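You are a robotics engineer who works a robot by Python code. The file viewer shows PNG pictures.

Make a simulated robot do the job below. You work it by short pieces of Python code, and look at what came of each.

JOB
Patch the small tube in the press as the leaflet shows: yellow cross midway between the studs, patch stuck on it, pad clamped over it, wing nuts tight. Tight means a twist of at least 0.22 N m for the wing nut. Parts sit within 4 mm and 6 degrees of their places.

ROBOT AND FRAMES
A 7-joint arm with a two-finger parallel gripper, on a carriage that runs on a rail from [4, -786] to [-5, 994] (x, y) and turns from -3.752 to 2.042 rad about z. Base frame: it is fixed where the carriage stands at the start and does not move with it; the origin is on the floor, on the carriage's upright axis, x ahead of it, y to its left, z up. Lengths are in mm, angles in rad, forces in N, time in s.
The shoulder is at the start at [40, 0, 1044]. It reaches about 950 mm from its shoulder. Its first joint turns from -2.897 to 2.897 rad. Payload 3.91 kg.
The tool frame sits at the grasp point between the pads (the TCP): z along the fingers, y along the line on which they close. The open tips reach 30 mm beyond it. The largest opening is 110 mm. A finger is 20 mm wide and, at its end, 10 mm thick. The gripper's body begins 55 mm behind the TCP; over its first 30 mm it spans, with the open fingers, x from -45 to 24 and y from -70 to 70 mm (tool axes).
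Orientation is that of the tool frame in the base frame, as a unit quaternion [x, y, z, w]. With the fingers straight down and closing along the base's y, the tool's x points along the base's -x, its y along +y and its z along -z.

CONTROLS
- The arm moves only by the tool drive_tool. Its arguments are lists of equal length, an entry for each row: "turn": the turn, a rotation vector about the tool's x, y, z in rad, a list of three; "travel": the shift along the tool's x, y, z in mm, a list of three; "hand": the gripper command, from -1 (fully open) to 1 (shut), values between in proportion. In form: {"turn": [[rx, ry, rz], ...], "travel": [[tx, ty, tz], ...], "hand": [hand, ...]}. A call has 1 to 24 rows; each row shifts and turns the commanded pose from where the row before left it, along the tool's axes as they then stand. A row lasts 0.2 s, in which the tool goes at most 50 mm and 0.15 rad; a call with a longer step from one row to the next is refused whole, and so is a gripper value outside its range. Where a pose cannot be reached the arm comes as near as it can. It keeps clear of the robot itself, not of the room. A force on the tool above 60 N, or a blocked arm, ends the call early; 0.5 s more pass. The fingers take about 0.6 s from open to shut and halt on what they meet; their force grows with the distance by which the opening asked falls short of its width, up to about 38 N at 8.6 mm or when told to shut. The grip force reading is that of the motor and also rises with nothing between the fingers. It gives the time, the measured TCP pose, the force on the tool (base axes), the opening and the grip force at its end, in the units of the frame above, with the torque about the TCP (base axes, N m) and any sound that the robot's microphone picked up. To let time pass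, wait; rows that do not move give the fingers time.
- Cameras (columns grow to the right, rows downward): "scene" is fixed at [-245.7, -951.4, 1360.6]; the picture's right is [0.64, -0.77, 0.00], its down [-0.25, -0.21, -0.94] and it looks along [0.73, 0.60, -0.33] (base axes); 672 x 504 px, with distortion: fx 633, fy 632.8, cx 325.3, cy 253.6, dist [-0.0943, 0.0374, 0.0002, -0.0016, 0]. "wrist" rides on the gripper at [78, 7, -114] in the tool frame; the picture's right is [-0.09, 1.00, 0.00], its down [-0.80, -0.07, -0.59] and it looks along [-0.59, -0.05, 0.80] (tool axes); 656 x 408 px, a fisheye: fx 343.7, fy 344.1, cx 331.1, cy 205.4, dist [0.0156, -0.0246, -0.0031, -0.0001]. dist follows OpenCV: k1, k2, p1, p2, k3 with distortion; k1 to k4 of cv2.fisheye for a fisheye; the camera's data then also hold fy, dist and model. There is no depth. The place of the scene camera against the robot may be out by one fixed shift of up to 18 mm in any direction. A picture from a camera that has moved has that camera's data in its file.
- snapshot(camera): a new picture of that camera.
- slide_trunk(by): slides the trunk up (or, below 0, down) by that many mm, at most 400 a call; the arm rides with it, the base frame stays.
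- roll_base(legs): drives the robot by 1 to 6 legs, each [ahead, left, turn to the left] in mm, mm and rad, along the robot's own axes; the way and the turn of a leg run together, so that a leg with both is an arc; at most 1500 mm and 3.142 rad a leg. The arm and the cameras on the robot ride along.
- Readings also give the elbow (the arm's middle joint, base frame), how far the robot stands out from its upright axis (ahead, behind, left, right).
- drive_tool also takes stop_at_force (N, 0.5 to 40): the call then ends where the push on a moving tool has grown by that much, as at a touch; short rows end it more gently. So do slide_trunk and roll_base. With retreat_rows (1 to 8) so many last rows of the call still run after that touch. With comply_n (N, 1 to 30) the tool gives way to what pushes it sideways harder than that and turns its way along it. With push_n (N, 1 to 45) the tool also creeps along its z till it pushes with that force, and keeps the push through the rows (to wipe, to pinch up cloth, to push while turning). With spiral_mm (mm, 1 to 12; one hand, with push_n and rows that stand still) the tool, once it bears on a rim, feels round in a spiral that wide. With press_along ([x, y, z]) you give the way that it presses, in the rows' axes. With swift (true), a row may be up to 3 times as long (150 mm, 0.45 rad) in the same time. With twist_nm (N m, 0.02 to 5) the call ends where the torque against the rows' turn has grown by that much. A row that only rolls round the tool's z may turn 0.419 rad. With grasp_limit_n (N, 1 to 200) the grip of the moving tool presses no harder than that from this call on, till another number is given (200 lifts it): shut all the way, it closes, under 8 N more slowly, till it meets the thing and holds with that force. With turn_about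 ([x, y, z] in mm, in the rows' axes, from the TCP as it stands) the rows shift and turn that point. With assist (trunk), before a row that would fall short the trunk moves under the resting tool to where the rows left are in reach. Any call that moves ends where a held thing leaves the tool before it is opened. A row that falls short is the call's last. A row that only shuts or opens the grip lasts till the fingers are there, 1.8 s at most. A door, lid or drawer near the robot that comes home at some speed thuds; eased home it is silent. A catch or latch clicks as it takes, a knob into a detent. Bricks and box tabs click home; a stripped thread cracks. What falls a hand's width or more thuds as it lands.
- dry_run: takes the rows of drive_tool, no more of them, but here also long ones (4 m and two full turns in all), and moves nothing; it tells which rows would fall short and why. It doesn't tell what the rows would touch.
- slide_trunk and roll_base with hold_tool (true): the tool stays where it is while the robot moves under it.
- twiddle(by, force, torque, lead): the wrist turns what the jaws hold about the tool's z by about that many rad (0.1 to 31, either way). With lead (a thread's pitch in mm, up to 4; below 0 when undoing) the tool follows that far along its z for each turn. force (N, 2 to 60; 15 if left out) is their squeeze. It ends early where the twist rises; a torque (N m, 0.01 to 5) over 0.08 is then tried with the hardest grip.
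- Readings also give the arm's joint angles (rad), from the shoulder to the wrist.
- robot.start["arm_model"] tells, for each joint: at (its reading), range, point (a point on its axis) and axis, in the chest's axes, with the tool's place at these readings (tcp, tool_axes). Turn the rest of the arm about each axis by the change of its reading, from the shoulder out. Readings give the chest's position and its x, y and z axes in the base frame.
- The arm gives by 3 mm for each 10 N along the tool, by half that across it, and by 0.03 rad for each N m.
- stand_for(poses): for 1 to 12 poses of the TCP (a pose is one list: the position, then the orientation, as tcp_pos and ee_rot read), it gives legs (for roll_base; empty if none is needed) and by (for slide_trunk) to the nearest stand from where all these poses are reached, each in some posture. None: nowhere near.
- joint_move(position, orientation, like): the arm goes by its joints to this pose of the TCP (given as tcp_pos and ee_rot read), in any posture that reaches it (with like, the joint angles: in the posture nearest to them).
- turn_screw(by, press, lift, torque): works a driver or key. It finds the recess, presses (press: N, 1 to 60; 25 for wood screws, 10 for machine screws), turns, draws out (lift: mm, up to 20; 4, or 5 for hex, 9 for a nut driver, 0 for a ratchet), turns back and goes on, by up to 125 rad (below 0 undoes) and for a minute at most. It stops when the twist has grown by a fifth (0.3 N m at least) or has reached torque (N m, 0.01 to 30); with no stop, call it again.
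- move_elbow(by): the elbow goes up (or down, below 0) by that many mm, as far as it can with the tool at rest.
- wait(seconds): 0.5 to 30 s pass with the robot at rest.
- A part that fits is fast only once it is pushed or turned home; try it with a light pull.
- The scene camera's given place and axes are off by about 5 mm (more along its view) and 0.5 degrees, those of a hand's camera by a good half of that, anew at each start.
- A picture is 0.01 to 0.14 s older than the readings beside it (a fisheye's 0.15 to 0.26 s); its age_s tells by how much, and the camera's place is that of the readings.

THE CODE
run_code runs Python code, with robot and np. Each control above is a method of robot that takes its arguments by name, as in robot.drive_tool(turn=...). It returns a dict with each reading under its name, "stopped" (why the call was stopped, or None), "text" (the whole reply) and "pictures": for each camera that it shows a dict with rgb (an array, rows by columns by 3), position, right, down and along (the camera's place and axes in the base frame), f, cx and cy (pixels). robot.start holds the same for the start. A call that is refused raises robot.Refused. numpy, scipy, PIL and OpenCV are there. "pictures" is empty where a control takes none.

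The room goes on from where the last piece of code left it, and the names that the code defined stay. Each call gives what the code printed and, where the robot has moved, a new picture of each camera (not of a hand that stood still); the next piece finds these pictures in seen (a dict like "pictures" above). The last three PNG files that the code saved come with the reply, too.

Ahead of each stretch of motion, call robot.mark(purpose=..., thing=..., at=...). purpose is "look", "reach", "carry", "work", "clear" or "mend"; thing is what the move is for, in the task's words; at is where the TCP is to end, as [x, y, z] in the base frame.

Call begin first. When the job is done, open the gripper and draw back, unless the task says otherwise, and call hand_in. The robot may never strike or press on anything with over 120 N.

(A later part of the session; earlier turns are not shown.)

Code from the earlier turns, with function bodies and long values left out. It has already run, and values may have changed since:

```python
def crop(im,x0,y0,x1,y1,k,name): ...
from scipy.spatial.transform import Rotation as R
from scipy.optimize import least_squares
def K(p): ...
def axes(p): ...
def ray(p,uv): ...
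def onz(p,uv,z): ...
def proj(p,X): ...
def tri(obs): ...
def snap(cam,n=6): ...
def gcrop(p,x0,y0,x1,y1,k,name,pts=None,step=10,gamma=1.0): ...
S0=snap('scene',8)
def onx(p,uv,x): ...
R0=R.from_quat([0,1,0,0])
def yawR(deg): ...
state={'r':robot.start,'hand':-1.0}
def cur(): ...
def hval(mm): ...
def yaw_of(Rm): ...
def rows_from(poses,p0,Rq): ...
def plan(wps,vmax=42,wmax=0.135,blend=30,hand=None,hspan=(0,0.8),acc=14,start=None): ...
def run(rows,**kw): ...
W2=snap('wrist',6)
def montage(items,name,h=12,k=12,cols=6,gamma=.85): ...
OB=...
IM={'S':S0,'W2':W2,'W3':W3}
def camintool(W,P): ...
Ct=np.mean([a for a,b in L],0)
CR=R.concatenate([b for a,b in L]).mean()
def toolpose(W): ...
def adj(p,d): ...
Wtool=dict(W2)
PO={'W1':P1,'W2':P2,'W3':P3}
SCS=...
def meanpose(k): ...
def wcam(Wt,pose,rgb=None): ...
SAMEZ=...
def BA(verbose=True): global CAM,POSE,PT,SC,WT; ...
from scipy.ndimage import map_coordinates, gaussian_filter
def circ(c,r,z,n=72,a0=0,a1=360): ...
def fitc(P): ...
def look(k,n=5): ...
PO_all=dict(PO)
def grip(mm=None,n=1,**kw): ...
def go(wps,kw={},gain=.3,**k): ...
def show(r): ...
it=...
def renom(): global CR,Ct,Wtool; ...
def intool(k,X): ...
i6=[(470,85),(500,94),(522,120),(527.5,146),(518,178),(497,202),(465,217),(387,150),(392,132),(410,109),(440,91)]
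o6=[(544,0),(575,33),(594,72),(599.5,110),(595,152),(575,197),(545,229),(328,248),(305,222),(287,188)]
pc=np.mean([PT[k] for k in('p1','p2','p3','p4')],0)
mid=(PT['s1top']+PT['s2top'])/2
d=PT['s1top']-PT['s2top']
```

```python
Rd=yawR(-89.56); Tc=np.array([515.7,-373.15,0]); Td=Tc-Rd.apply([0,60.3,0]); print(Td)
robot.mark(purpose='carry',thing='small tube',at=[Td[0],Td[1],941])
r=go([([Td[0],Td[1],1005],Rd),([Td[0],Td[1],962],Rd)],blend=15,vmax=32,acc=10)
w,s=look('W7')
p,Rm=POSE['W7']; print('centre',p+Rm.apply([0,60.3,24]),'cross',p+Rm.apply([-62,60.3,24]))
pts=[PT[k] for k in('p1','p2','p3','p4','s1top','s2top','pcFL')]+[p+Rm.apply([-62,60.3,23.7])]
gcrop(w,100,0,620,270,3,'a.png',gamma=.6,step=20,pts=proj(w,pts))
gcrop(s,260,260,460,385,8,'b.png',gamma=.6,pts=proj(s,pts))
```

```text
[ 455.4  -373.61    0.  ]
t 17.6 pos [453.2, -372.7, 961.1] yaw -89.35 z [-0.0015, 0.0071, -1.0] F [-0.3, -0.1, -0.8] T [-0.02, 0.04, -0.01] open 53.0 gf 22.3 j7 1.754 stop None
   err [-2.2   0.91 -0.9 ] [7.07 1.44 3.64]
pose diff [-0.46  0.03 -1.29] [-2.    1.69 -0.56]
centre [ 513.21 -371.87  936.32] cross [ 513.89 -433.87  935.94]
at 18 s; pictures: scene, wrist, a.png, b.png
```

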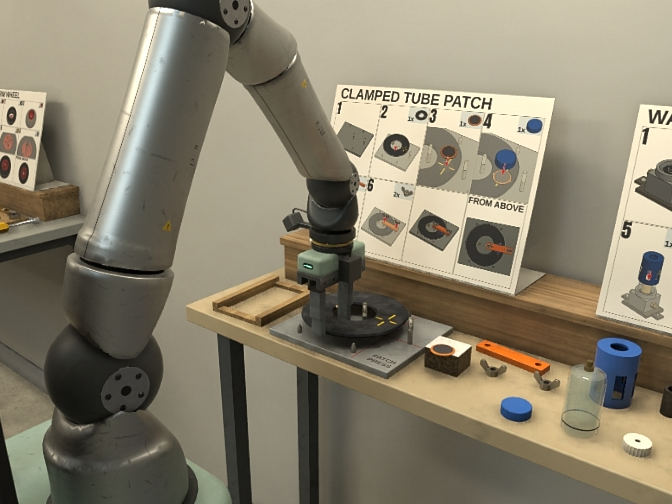

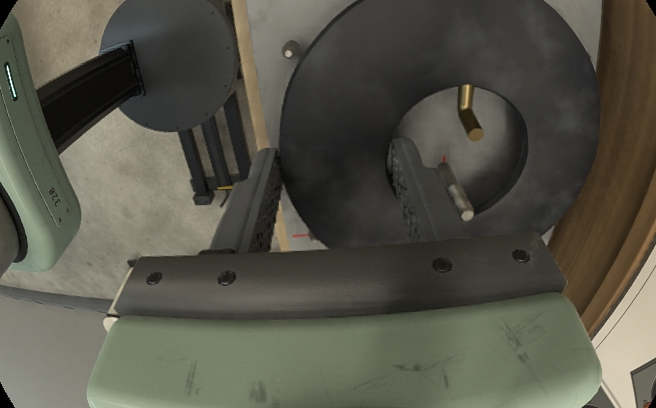

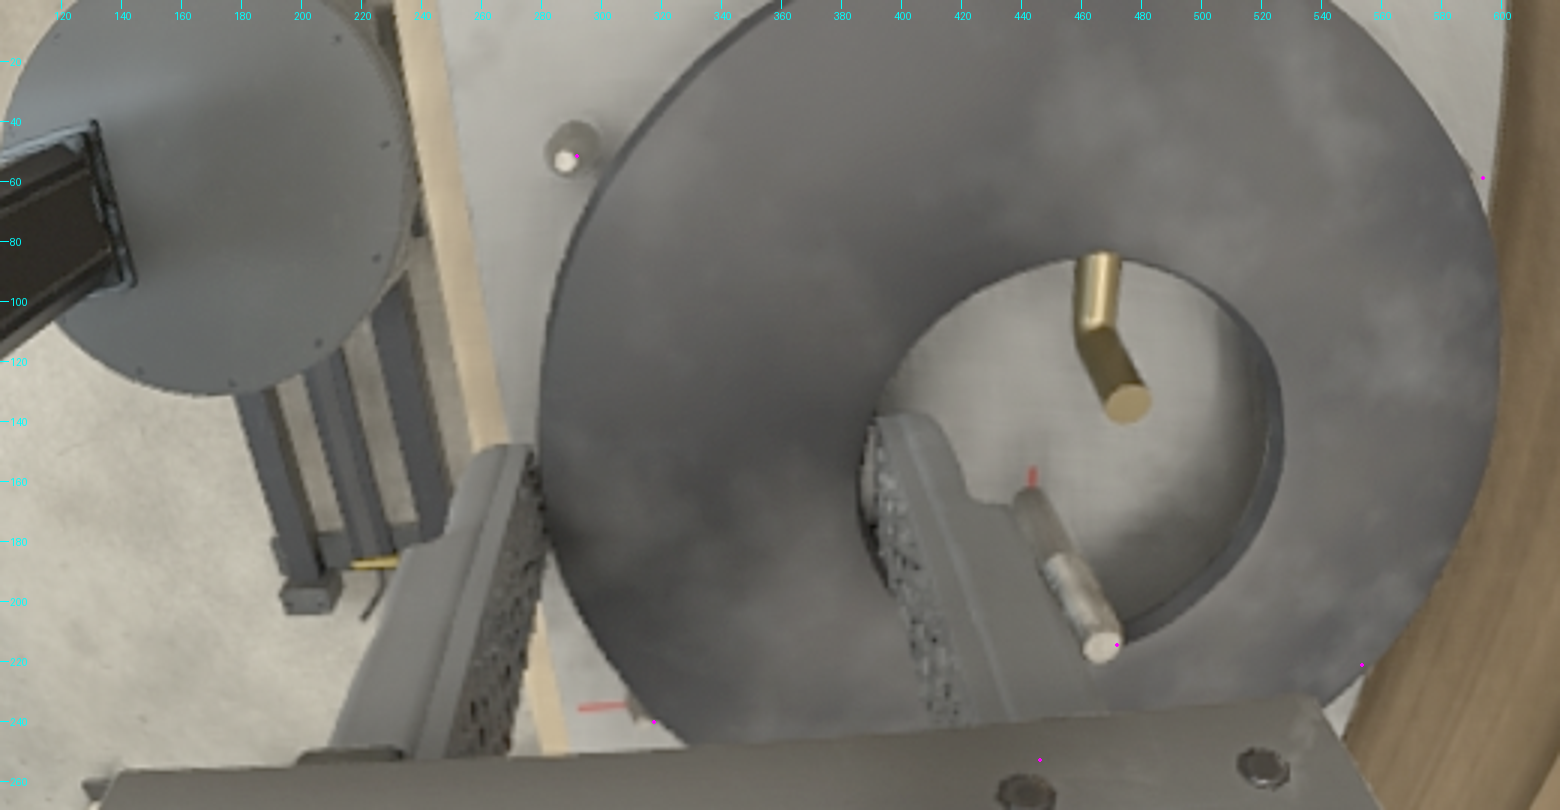

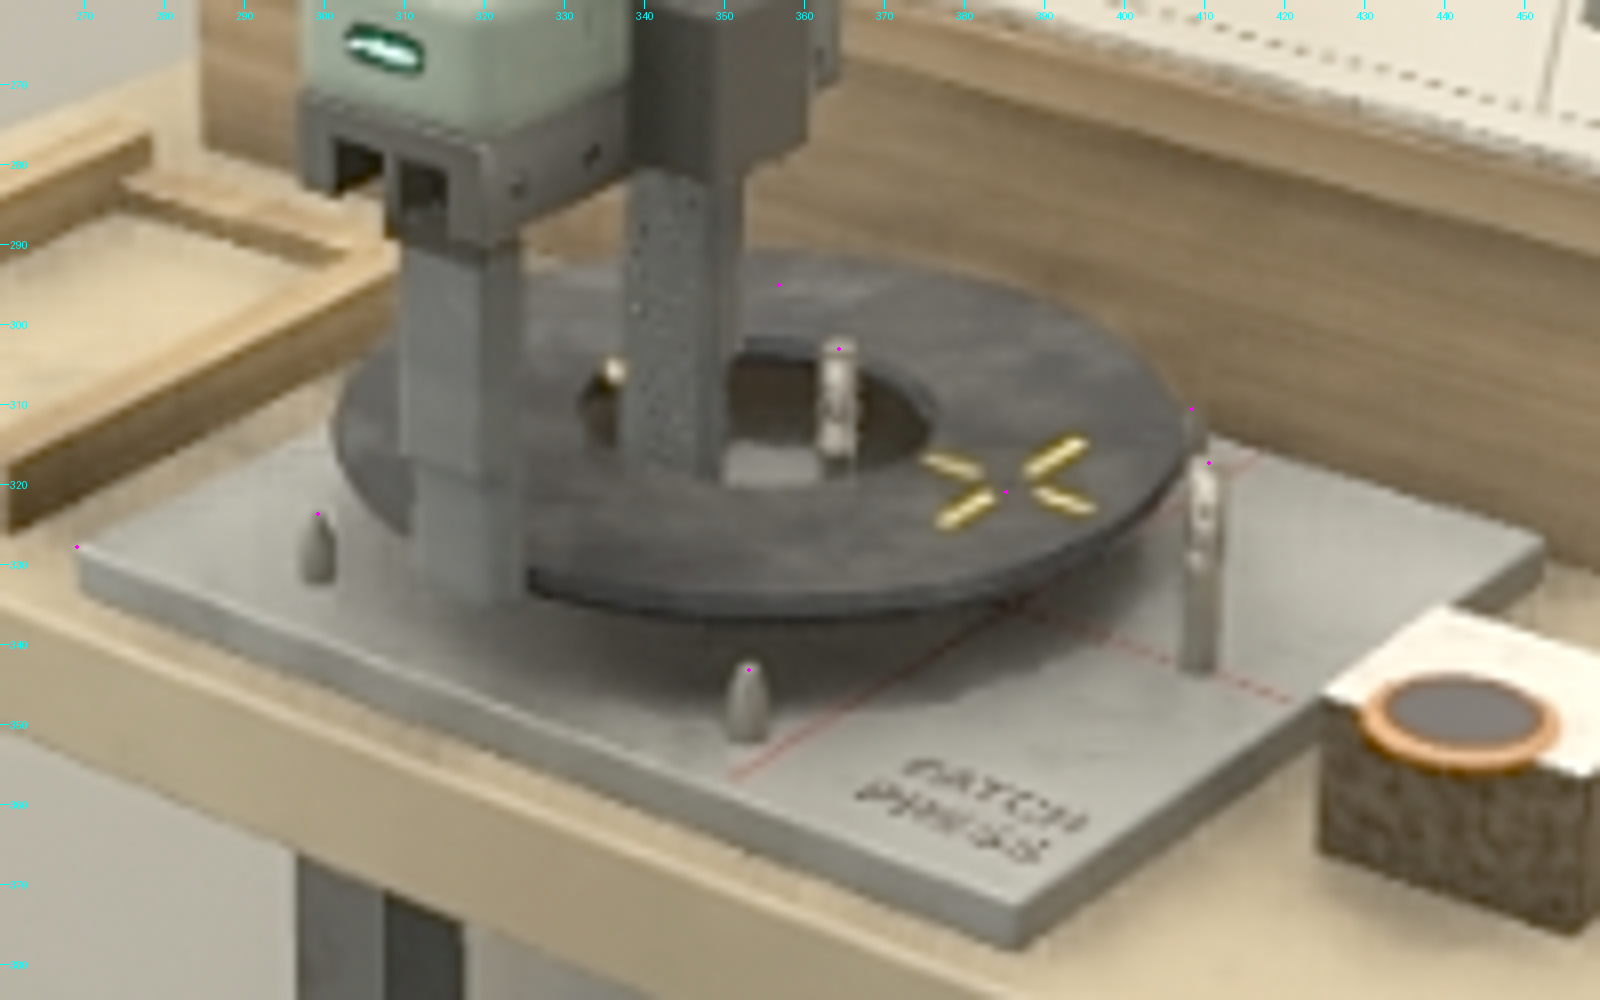

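```python
OB['W7']={'p1':(287.8,53),'s1top':(466.7,215),'redF':(292,235.8)}; PO['W7']=PO_all['W7']
montage([(n,IM['W7'],v) for n,v in OB['W7'].items()]+[('c',s,(385.3,319.8))],'a.png')
import inspect
def locate(k,obs,sp=1.2,sr=1.8,px=.5):
    p0,Rm0=meanpose2(k)
    X=np.array([PT[n] if isinstance(n,str) else n for n in obs]); U=np.array(list(obs.values()))
    mk=lambda x:(p0+x[:3],R.from_rotvec(x[3:]*1e-3)*Rm0)
    f=lambda x:np.r_[((proj(wcam(WT,mk(x)),X)-U)/px).ravel(),x[:3]/sp,x[3:]/sr]
    so=least_squares(f,np.zeros(6)); print('locate',so.x,'res',so.fun[:-6]*px)
    POSE[k]=mk(so.x); CAM[k]=wcam(WT,POSE[k],IM[k]['rgb']); return POSE[k]
def meanpose2(k):
    a,Ra=toolpose(IM[k]); b,Rb=PO_all[k]; return (a+b)/2,R.concatenate([Ra,Rb]).mean()
BA()
p,Rm=locate('W7',OB['W7'])
print('centre',p+Rm.apply([0,60.3,24]),'cross',p+Rm.apply([-62,60.3,24]),onz(SC,(385.3,319.8),p[2]-24))
pc=np.mean([PT[k] for k in('p1','p2','p3','p4')],0); mid=(PT['s1top']+PT['s2top'])/2; print(pc,mid)
print(fitc(onz(WT,i6,24.3)),fitc(onz(WT,o6,26)))
```

```text
[ -5.27  -0.29   4.65   5.72  -5.34   0.17  -2.63  -0.21  -2.25  -1.51   2.95  -1.46  23.2  -62.58  24.96  45.48]
[0.82 0.81 1.04 0.86 0.88 1.4  0.2  0.34 0.4  1.96 1.42 1.21 0.33 0.32 0.11 0.15]
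[[-0.13  0.08  0.08  0.06 -0.03 -0.13]
 [-0.46  0.68 -0.32  0.54 -0.    0.67]
 [-1.26 -1.11 -0.34 -0.69  0.63 -0.16]
 [-0.44 -1.31  0.06 -0.27  0.05  0.61]
 [ 0.29  0.05 -0.31  0.54 -0.09  0.16]
 [ 0.79  0.59  0.45 -0.11 -0.35 -0.34]
 [ 1.48  0.35  0.41 -0.02 -0.07 -0.01]]
{'S': 0.72, 'W2': 0.38, 'W3': 0.53, 'W4': 1.13, 'W5': 0.85, 'W6': 0.85, 'W7': 0.4, 'tw': 0.88, 'twb': 0.67, 'scw': 0.18, 'scW1': 0.22, 'scW2': 0.28, 'scW3': 0.45, 'tsW1': 0.83, 'tsW2': 0.84, 'tsW3': 0.67, 'pr': 0.89, 'z': 0.44}
blkBL [ 529.3  -523.02  932.34] [0.5  0.44 0.54]
blkBR [ 531.19 -576.4   932.34] [0.54 0.48 0.54]
blkFL [ 485.26 -524.01  932.19] [0.54 0.53 0.53]
blkFR [ 487.59 -577.15  932.31] [0.6  0.59 0.54]
cross [ 567.47 -237.62  925.52] [0.6  0.57 0.73]
h1 [ 592.14 -574.03  908.46] [0.65 0.52 0.69]
h2 [ 582.02 -660.91  908.4 ] [0.69 0.59 0.66]
n1 [ 528.52 -613.85  907.61] [0.63 0.52 0.65]
n2 [ 540.31 -689.7   907.48] [0.72 0.61 0.65]
p1 [ 437.36 -319.76  924.9 ] [0.35 0.36 0.48]
p2 [ 438.27 -427.97  924.69] [0.45 0.49 0.51]
p3 [ 592.21 -318.62  924.73] [0.52 0.47 0.52]
p4 [ 593.38 -426.85  924.59] [0.52 0.47 0.53]
patch [ 489.98 -550.35  934.56] [0.58 0.6  0.62]
pcBL [ 610.87 -268.37  909.68] [0.67 0.82 0.57]
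pcBR [ 612.23 -501.16  909.67] [0.64 0.51 0.56]
pcFL [ 418.2  -270.09  909.41] [0.37 0.38 0.55]
pcFR [ 419.26 -502.05  909.44] [0.54 0.54 0.52]
rail [ 428.99 -239.64  918.02] [0.38 0.39 0.77]
redF [ 422.24 -435.94  910.05] [0.42 0.47 0.51]
redX [ 515.66 -435.22  909.7 ] [0.49 0.46 0.55]
s1top [ 515.09 -391.42  954.59] [0.4  0.38 0.47]
s2top [ 515.9  -479.03  954.64] [0.45 0.4  0.5 ]
valve [ 501.73 -188.82  939.01] [0.59 0.46 0.85]
locate [ 1.5   0.4   0.5   0.01 -0.   -0.  ] res [ 0.03  0.05  0.21 -0.03 -0.13 -0.04]
centre [ 514.71 -371.47  936.82] cross [ 515.39 -433.47  936.44] [ 515.93 -432.48  936.95]
[ 515.3  -373.3   924.73] [ 515.49 -435.22  954.62]
(array([-0.23, 60.24]), np.float64(37.116613185326486), np.float64(0.2475759321733672)) (array([ 0.07, 60.87]), np.float64(86.55530551769516), np.float64(0.610872473775026))
at 18 s; pictures: a.png
```

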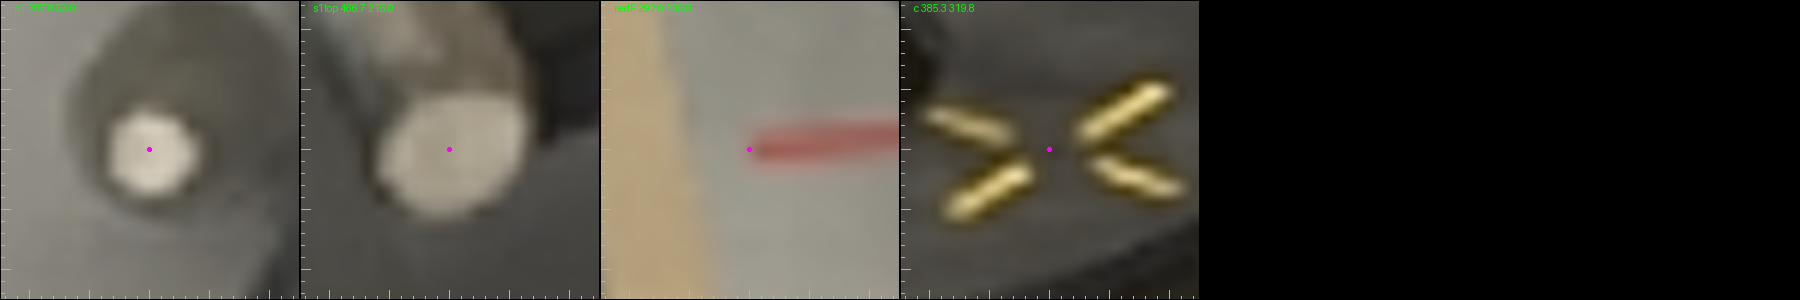

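```python
state['cmd']=POSE['W7']
Td=np.array([515.2,-373.3,0])-Rd.apply([0,60.5,0])
r=go([([Td[0],Td[1],954],Rd),([Td[0],Td[1],939.8],Rd)],blend=4,vmax=5,acc=4,kw=dict(stop_at_force=3))
w,s=look('W8')
p,Rm=POSE['W8']
pr=proj(w,[PT[k] for k in('p1','s1top','redF')]); print(pr)
montage([(n,w,v) for n,v in zip(('p1','s1top','redF'),pr)]+[('c',s,proj(s,[515.55,-435.2,917.2])),('v',w,(475.9,134.7))],'a.png')
gcrop(s,260,260,460,385,8,'b.png',gamma=.6)
```

```text
t 19.5 pos [454.7, -374.8, 942.4] yaw -90.00 z [0.0028, -0.0028, -1.0] F [0.9, 0.4, 0.9] T [-0.01, 0.05, 0.02] open 53.0 gf 22.3 j7 1.78 stop stopped in row 6: the force on the tool changed by as much as was asked; the commanded pose now lies on the row's line, as far along as the tool got
   {'stopped in row 6': "the force on the tool changed by as much as was asked; the commanded pose now lies on the row's line, as far along as the tool got"}
pose diff [0.38 0.73 0.77] [0.37 1.28 3.35]
[[278.93  57.15]
 [479.56 235.55]
 [288.78 252.56]]
at 20 s; pictures: scene, wrist, a.png, b.png
```

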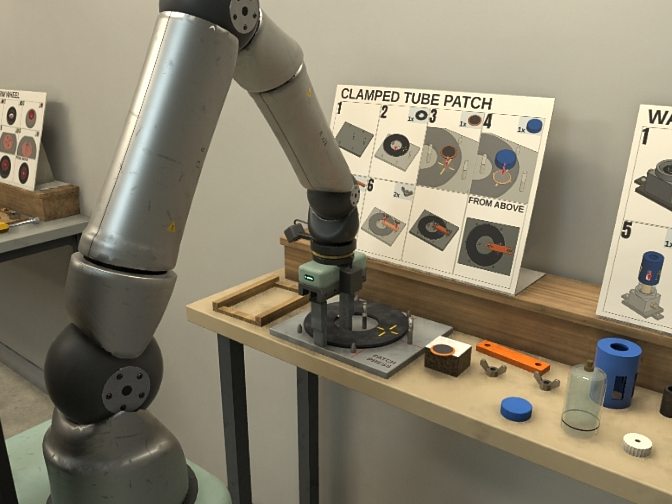

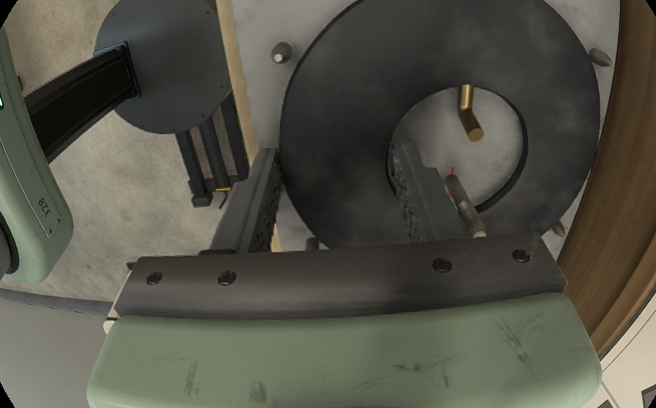

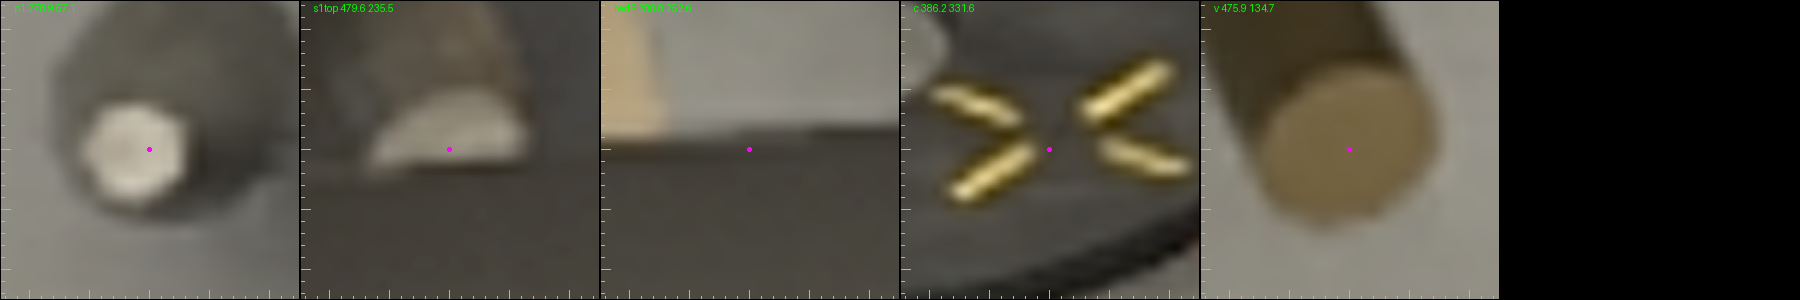

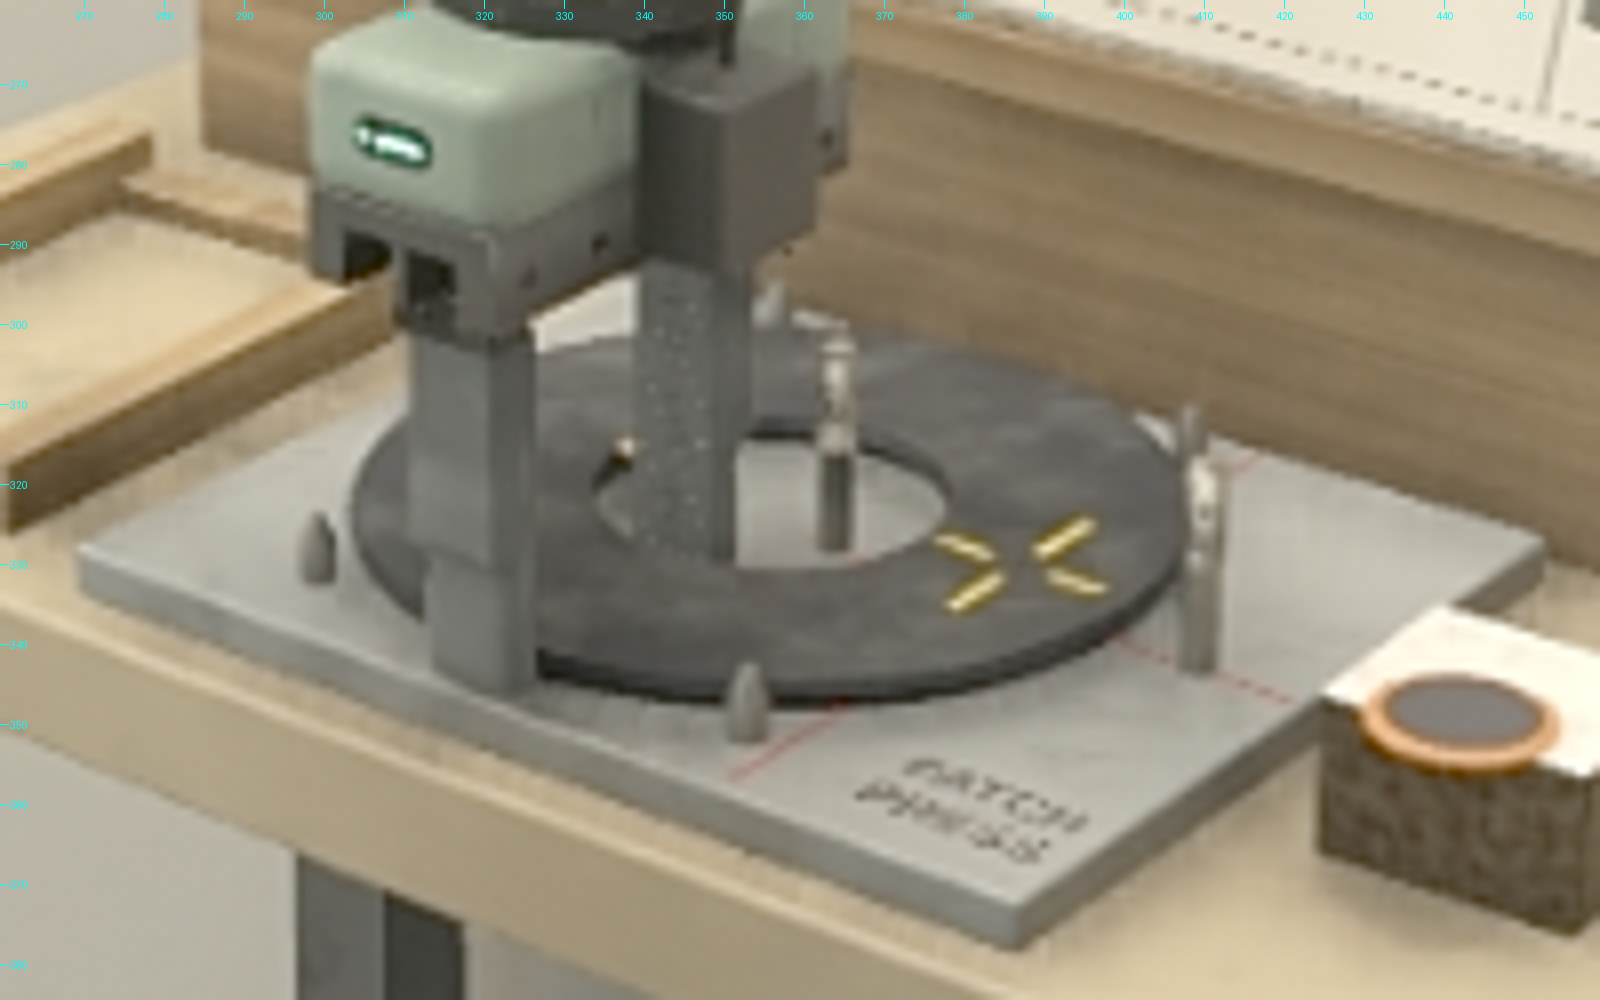

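```python
robot.mark(purpose='clear',thing='small tube',at=[455,-374.5,995])
r=grip(66)
p=state['cmd'][0]
Pp=PT['patch'].copy()
rows=plan([([p[0],p[1],1005],yawR(-90)),([Pp[0],Pp[1],1005],yawR(0)),([Pp[0],Pp[1],982],yawR(0))],start=state['cmd'],blend=25,hand=hval(52),hspan=(.25,.8))
robot.mark(purpose='reach',thing='patch',at=[Pp[0],Pp[1],963])
r=go([([p[0],p[1],1005],yawR(-90)),([Pp[0],Pp[1],1005],yawR(0)),([Pp[0],Pp[1],982],yawR(0))],blend=25,hand=hval(52),hspan=(.25,.8))
w,s=look('W9')
pts=[PT[k] for k in('p2','p4','s1top','s2top','blkBL','blkBR','blkFL','blkFR','patch','n1','n2','h1','h2','pcFR')]+[[515.55,-435.2,917.7]]
gcrop(w,0,0,656,270,3,'a.png',gamma=.8,step=20,pts=proj(w,pts))
gcrop(s,280,260,500,385,7,'b.png',gamma=.7,pts=proj(s,pts))
gcrop(w,250,70,420,220,8,'c.png')
```

```text
t 20.1 pos [454.7, -374.8, 942.3] yaw -90.00 z [0.0028, -0.0028, -1.0] F [-0.4, -0.3, -0.7] T [-0.03, 0.0, -0.03] open 66.4 gf 0.1 j7 1.78 stop None
   {'mean force': [0.06, -0.28, 0.06]}
t 23.7 pos [493.1, -549.0, 982.7] yaw 0.11 z [-0.002, 0.002, -1.0] F [0.6, 1.0, -0.4] T [-0.01, 0.02, -0.01] open 52.4 gf 0.0 j7 -0.127 stop None
   err [3.12 1.35 0.7 ] [2. 2. 2.]
pose diff [-0.66  0.52  0.07] [ 0.29 -0.75 -0.47]
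at 24 s; pictures: scene, wrist, a.png, b.png, c.png
```

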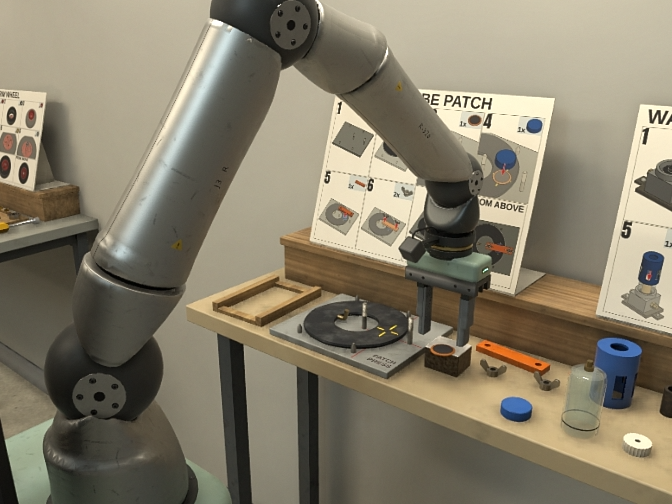

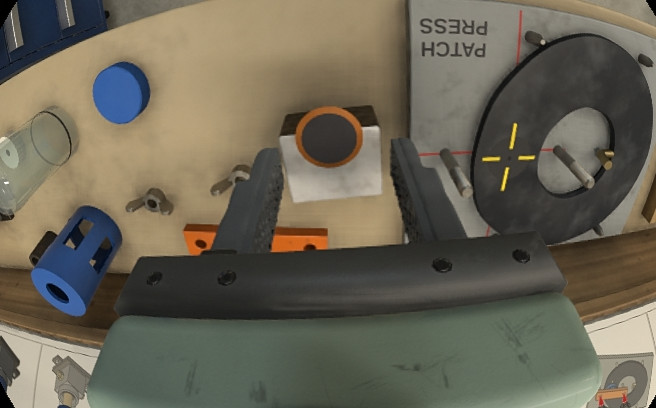

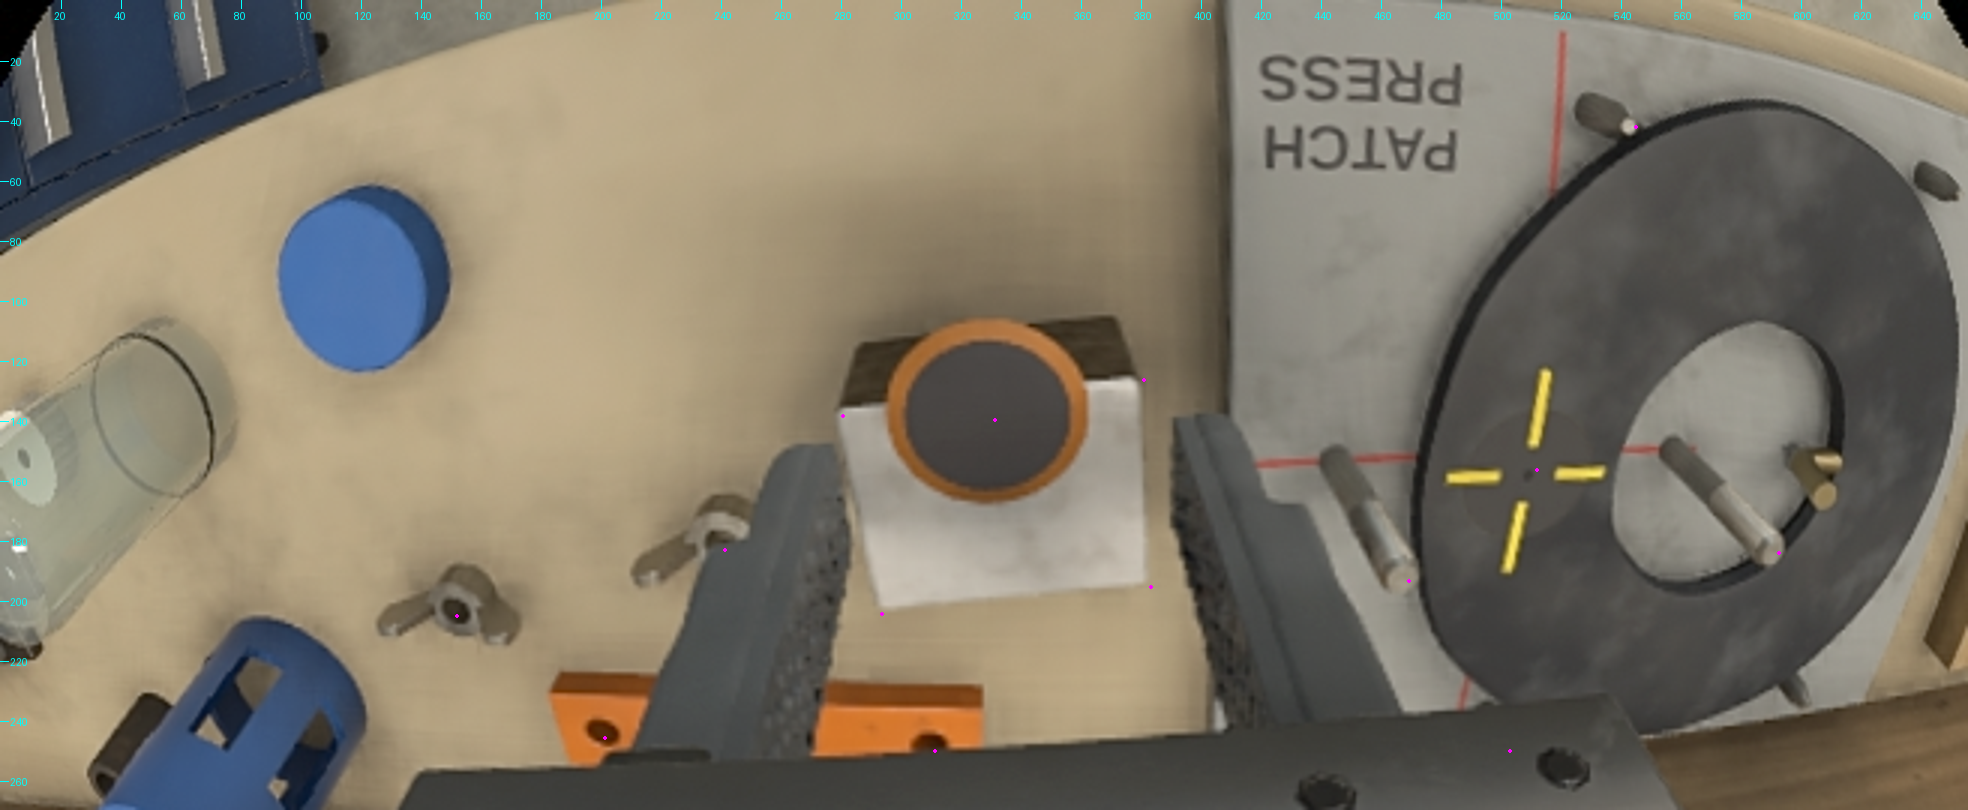

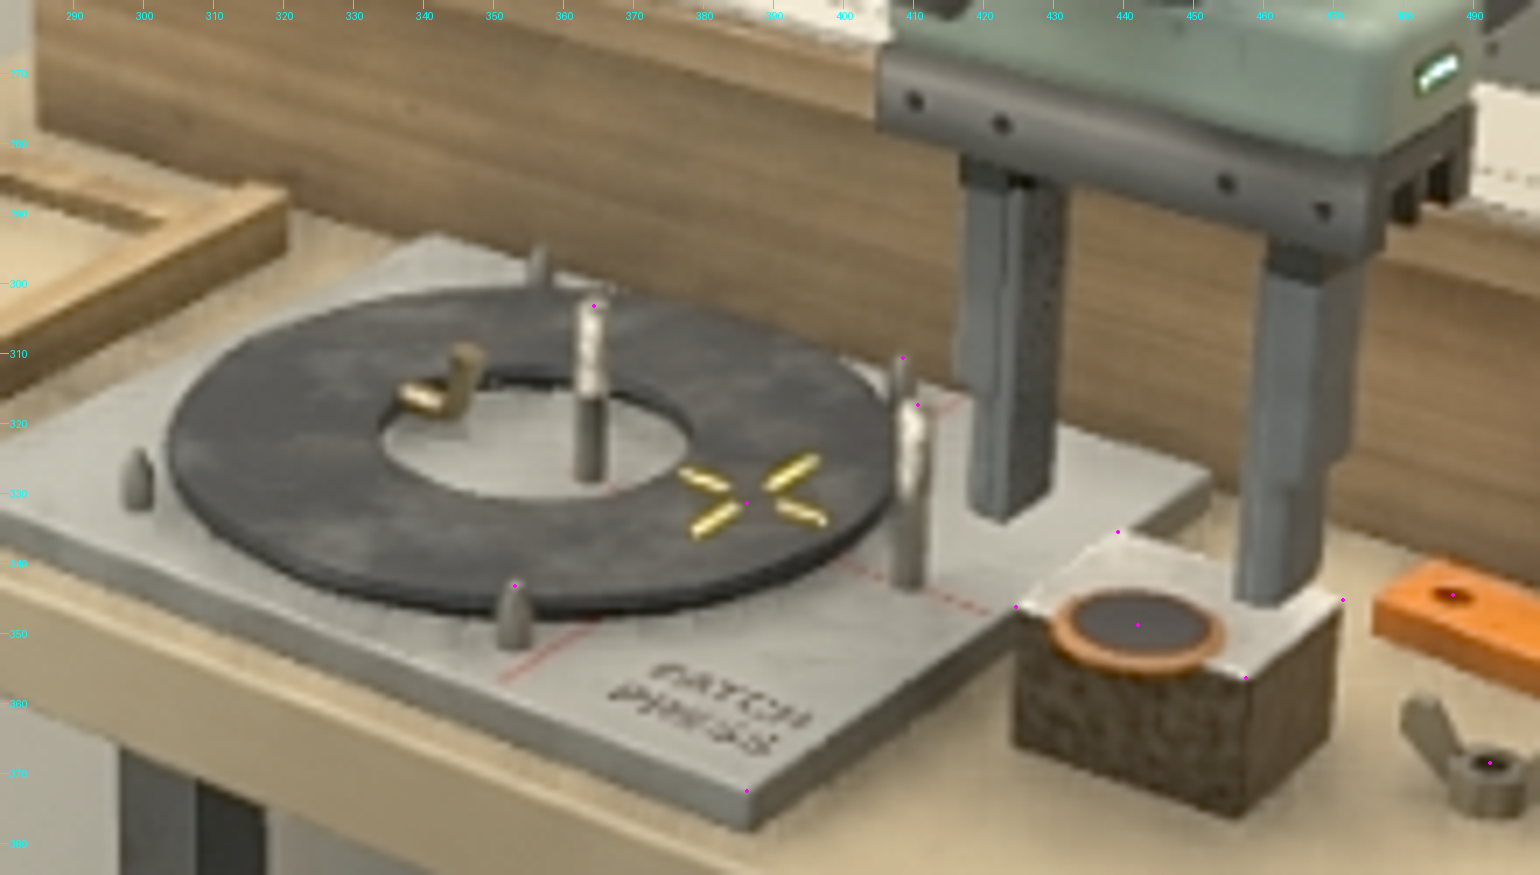

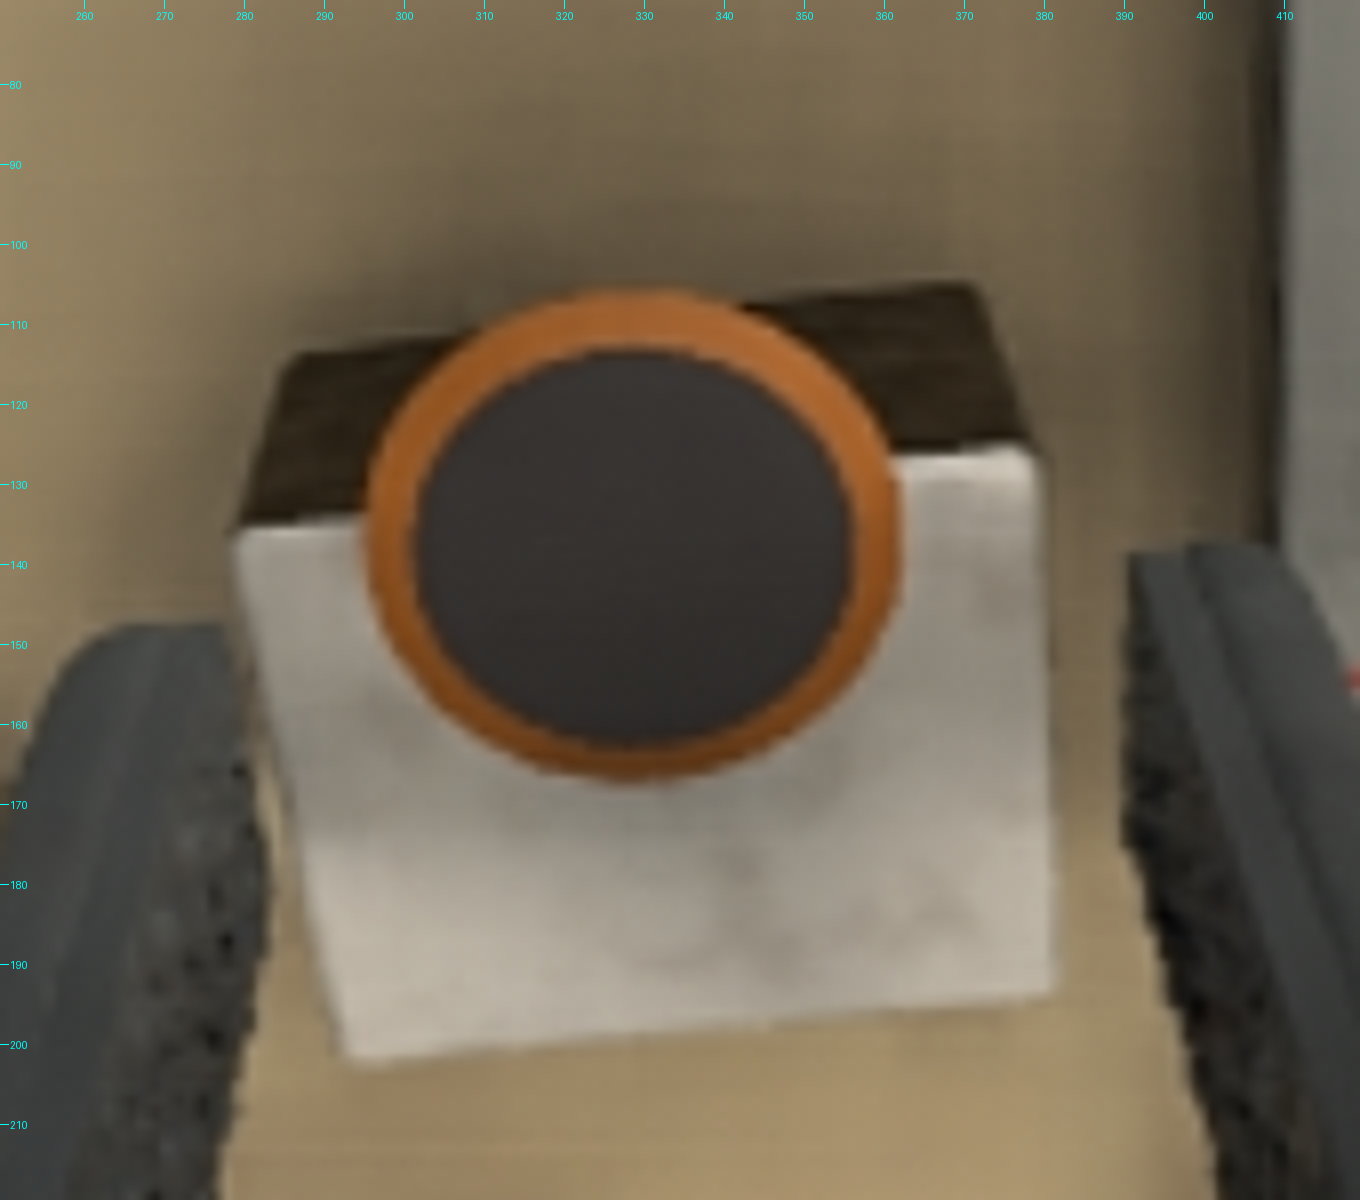

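```python
OB['W9']={'p2':(542.5,41.7),'redF':(520.3,10),'s1top':(589,183.8),'s2top':(466.3,192.7),'blkBL':(381.3,193.7),'blkBR':(292.5,202.7),'blkFL':(379,124.7),'blkFR':(278.3,135.8),'patch':(328.6,138.6),'n2':(150.5,202.5),'h2':(200.5,243.5),'cross2':(509,157.8),'p1':(651,64.5)}
OB['S']['cross2']=(386.7,330.4); PO['W9']=PO_all['W9']
SCS['W9']=[(468.4,289.6),(454.6,285.8),(422.5,277.1),(410,273.9)]
montage([(n,IM['W9'],v) for n,v in OB['W9'].items()]+[('c',s,OB['S']['cross2'])]+[('sc',s,v) for v in SCS['W9']],'a.png',k=11)
def edgefit(cam,c,r,z,score,span=2.5,n=90,a0=0,a1=360,it=3):
    c=np.array(c[:2],float); img=score(cam['rgb'].astype(float))
    for _ in range(it):
        a=np.radians(np.linspace(a0,a1,n,endpoint=False)); rr=np.linspace(r-span,r+span,61); P=[]
        for t in a:
            X=np.c_[c[0]+rr*np.cos(t),c[1]+rr*np.sin(t),np.full(len(rr),z)]; uv=proj(cam,X)
            v=map_coordinates(img,[uv[:,1],uv[:,0]],order=3,mode='nearest'); g=-np.gradient(gaussian_filter(v,1.5)); P.append(X[np.argmax(g)])
        P=np.array(P); c,r,sd=fitc(P); d=np.abs(np.linalg.norm(P[:,:2]-c,axis=1)-r); c,r,sd=fitc(P[d<=max(2*sd,.1)])
    return c,round(float(r),2),round(float(sd),2)
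orange=lambda a:a[...,0]-a[...,2]
BA()
w=CAM['W9']
for z in(933,934,935,936):
    print(z,'dark',edgefit(w,PT['patch'],14.5,z,lambda a:-a[...,0],it=2,n=40),edgefit(SC,PT['patch'],14.5,z,lambda a:-a[...,0],span=3,it=2,n=40),'\n   outer',edgefit(w,PT['patch'],17.5,z,orange,it=2,n=40))
gcrop(S0,420,332,475,362,24,'b.png',step=5)
```

```text
[ -5.5   -0.79   4.4    5.07  -4.92   0.69  -2.83  -0.4   -2.5   -3.12   4.92  -0.82  23.25 -62.55  25.01  45.55]
[0.81 0.85 1.03 0.88 0.85 1.34 0.18 0.32 0.41 1.86 1.28 1.14 0.32 0.33 0.1  0.14]
[[-0.03  0.14  0.34 -0.02  0.19 -0.26]
 [-0.44  0.28 -0.71 -0.14  0.46 -0.67]
 [-1.38 -1.51 -0.41 -0.29  1.29 -0.79]
 [-0.5  -1.22  0.03 -0.3   0.05  0.63]
 [ 0.28  0.13 -0.4   0.49 -0.1   0.18]
 [ 0.62  0.63  0.41 -0.07 -0.32 -0.45]
 [ 1.51  0.16  0.09  0.15 -0.16 -0.15]
 [ 0.05  0.4   0.57  1.82 -2.07  4.09]]
{'S': 0.8, 'W2': 0.5, 'W3': 0.65, 'W4': 1.17, 'W5': 0.87, 'W6': 0.93, 'W7': 0.44, 'W9': 0.9, 'tw': 1.14, 'twb': 0.64, 'scw': 0.39, 'scW1': 0.33, 'scW2': 0.43, 'scW3': 0.47, 'scW9': 1.69, 'tsW1': 0.96, 'tsW2': 0.78, 'tsW3': 0.68, 'pr': 1.06, 'z': 0.43}
blkBL [ 529.24 -523.12  932.05] [0.42 0.34 0.51]
blkBR [ 531.18 -576.4   932.08] [0.46 0.38 0.52]
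blkFL [ 485.   -524.18  931.9 ] [0.42 0.35 0.51]
blkFR [ 487.05 -577.64  931.97] [0.46 0.38 0.53]
cross [ 567.85 -237.52  925.34] [0.58 0.56 0.74]
cross2 [ 516.29 -436.17  919.  ] [0.81 0.78 1.11]
h1 [ 592.3  -574.26  908.01] [0.58 0.45 0.68]
h2 [ 582.03 -660.94  907.9 ] [0.59 0.5  0.63]
n1 [ 528.58 -614.03  907.13] [0.54 0.46 0.64]
n2 [ 540.03 -689.97  906.91] [0.6  0.54 0.64]
p1 [ 437.48 -320.03  924.29] [0.33 0.34 0.46]
p2 [ 438.28 -428.22  924.37] [0.37 0.36 0.46]
p3 [ 592.6  -318.67  924.43] [0.49 0.45 0.51]
p4 [ 593.63 -427.05  924.29] [0.47 0.41 0.51]
patch [ 490.02 -551.01  934.07] [0.45 0.36 0.61]
pcBL [ 611.34 -268.16  909.38] [0.65 0.8  0.55]
pcBR [ 612.42 -501.35  909.37] [0.58 0.44 0.54]
pcFL [ 418.27 -270.02  909.12] [0.36 0.38 0.53]
pcFR [ 419.26 -502.15  909.18] [0.49 0.5  0.5 ]
rail [ 429.04 -239.53  917.76] [0.37 0.39 0.77]
redF [ 422.45 -436.15  909.77] [0.36 0.35 0.44]
redX [ 515.81 -435.3   909.41] [0.45 0.42 0.53]
s1top [ 515.36 -391.75  954.33] [0.35 0.34 0.45]
s2top [ 516.03 -479.34  954.46] [0.38 0.33 0.48]
valve [ 502.02 -188.53  938.65] [0.58 0.46 0.85]
933 dark (array([ 490.66, -551.08]), 14.73, 0.11) (array([ 493.32, -549.41]), 14.8, 0.24) 
   outer (array([ 490.06, -551.03]), 17.91, 0.08)
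934 dark (array([ 490.18, -551.05]), 14.64, 0.12) (array([ 491.61, -550.35]), 14.77, 0.25) 
   outer (array([ 489.57, -550.98]), 17.8, 0.08)
935 dark (array([ 489.71, -551.01]), 14.56, 0.13) (array([ 489.87, -551.28]), 14.74, 0.26) 
   outer (array([ 489.1 , -550.95]), 17.69, 0.07)
936 dark (array([ 489.24, -550.97]), 14.47, 0.13) (array([ 488.15, -552.2 ]), 14.71, 0.25) 
   outer (array([ 488.62, -550.9 ]), 17.57, 0.08)
at 24 s; pictures: a.png, b.png
```

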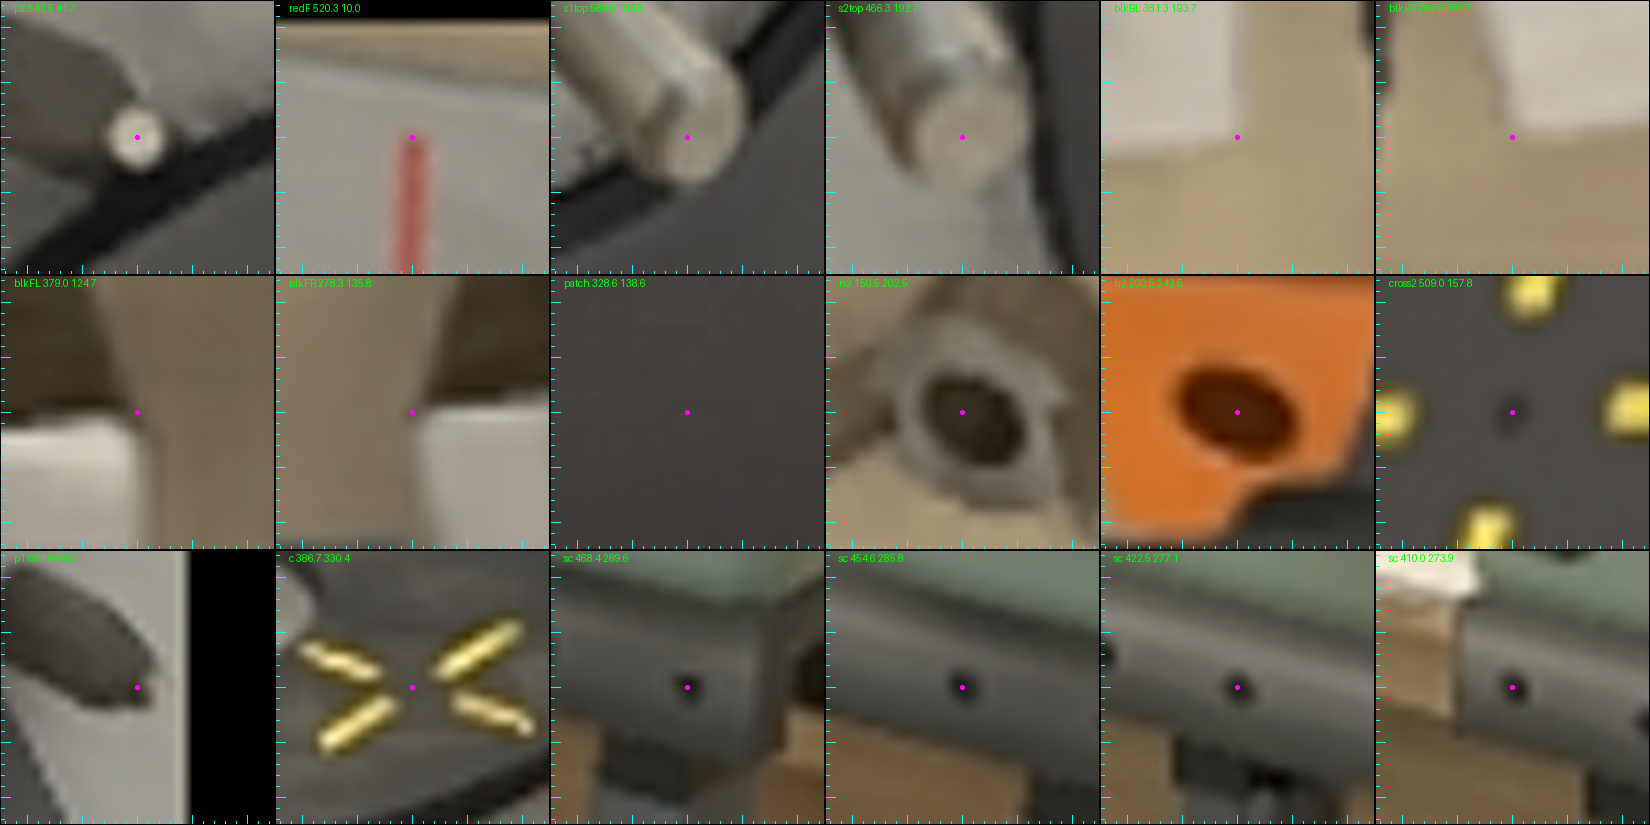

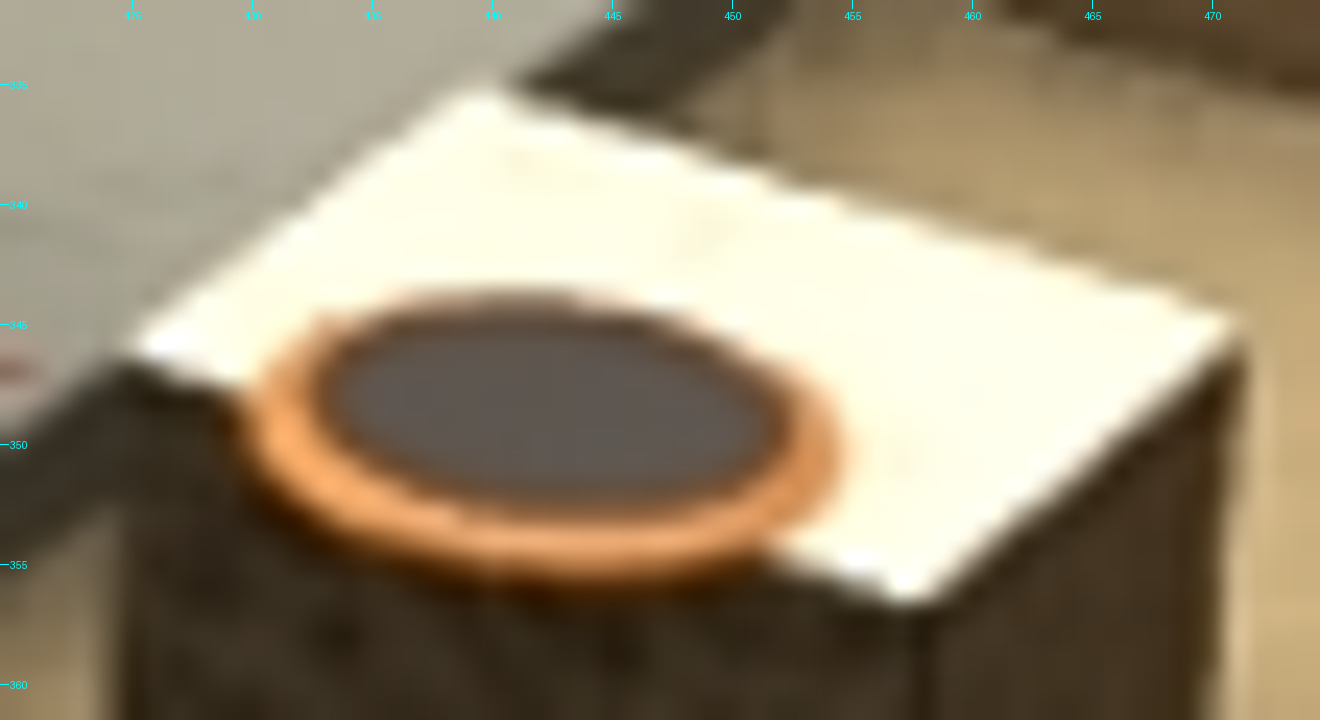

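```python
OB['W9'].update({'n2':(151.5,203.2),'blkBL':(381.4,194.1),'blkFL':(379.2,124.9),'p1':(652,64.5),'cross2':(508.8,158),'patch':(328.7,137.9)})
OB['W9'].pop('patch')
BA(False); print(POSE['W9'][0],PT['cross2'],(PT['s1top']+PT['s2top'])/2)
w=CAM['W9']; c,_,_=edgefit(w,PT['patch'],14.5,935,lambda a:-a[...,0],it=2,n=40); print(c)
state['cmd']=POSE['W9']
r=go([([c[0]+.5,c[1],969],R0)],vmax=8,acc=5,hand=hval(44))
r=go([([c[0]+.5,c[1],960],R0)],vmax=1.5,acc=2,kw=dict(stop_at_force=2.5))
w,s=look('W10')
gcrop(w,250,90,420,230,7,'a.png',gamma=.7)
gcrop(s,405,315,490,380,14,'b.png',gamma=.7,step=5)
```

```text
[ 492.76 -548.41  983.34] [ 516.47 -436.36  918.93] [ 515.76 -435.58  954.31]
[ 489.67 -551.12]
t 25.1 pos [487.2, -552.0, 967.2] yaw -0.34 z [0.002, -0.0, -1.0] F [0.7, -0.6, 0.6] T [-0.01, 0.0, 0.01] open 43.3 gf 0.0 j7 -0.119 stop None
   err [-2.97 -0.88 -1.8 ] [ 0. -2. -6.]
t 26.3 pos [489.0, -552.4, 964.2] yaw -0.23 z [0.002, -0.0, -1.0] F [-0.3, -0.2, 0.6] T [0.04, 0.01, 0.01] open 43.3 gf 0.1 j7 -0.115 stop stopped in row 4: the force on the tool changed by as much as was asked; the commanded pose now lies on the row's line, as far along as the tool got
   {'stopped in row 4': "the force on the tool changed by as much as was asked; the commanded pose now lies on the row's line, as far along as the tool got"}
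pose diff [1.1  0.7  0.93] [-3.39  0.58 -0.59]
at 26 s; pictures: scene, wrist, a.png, b.png
```

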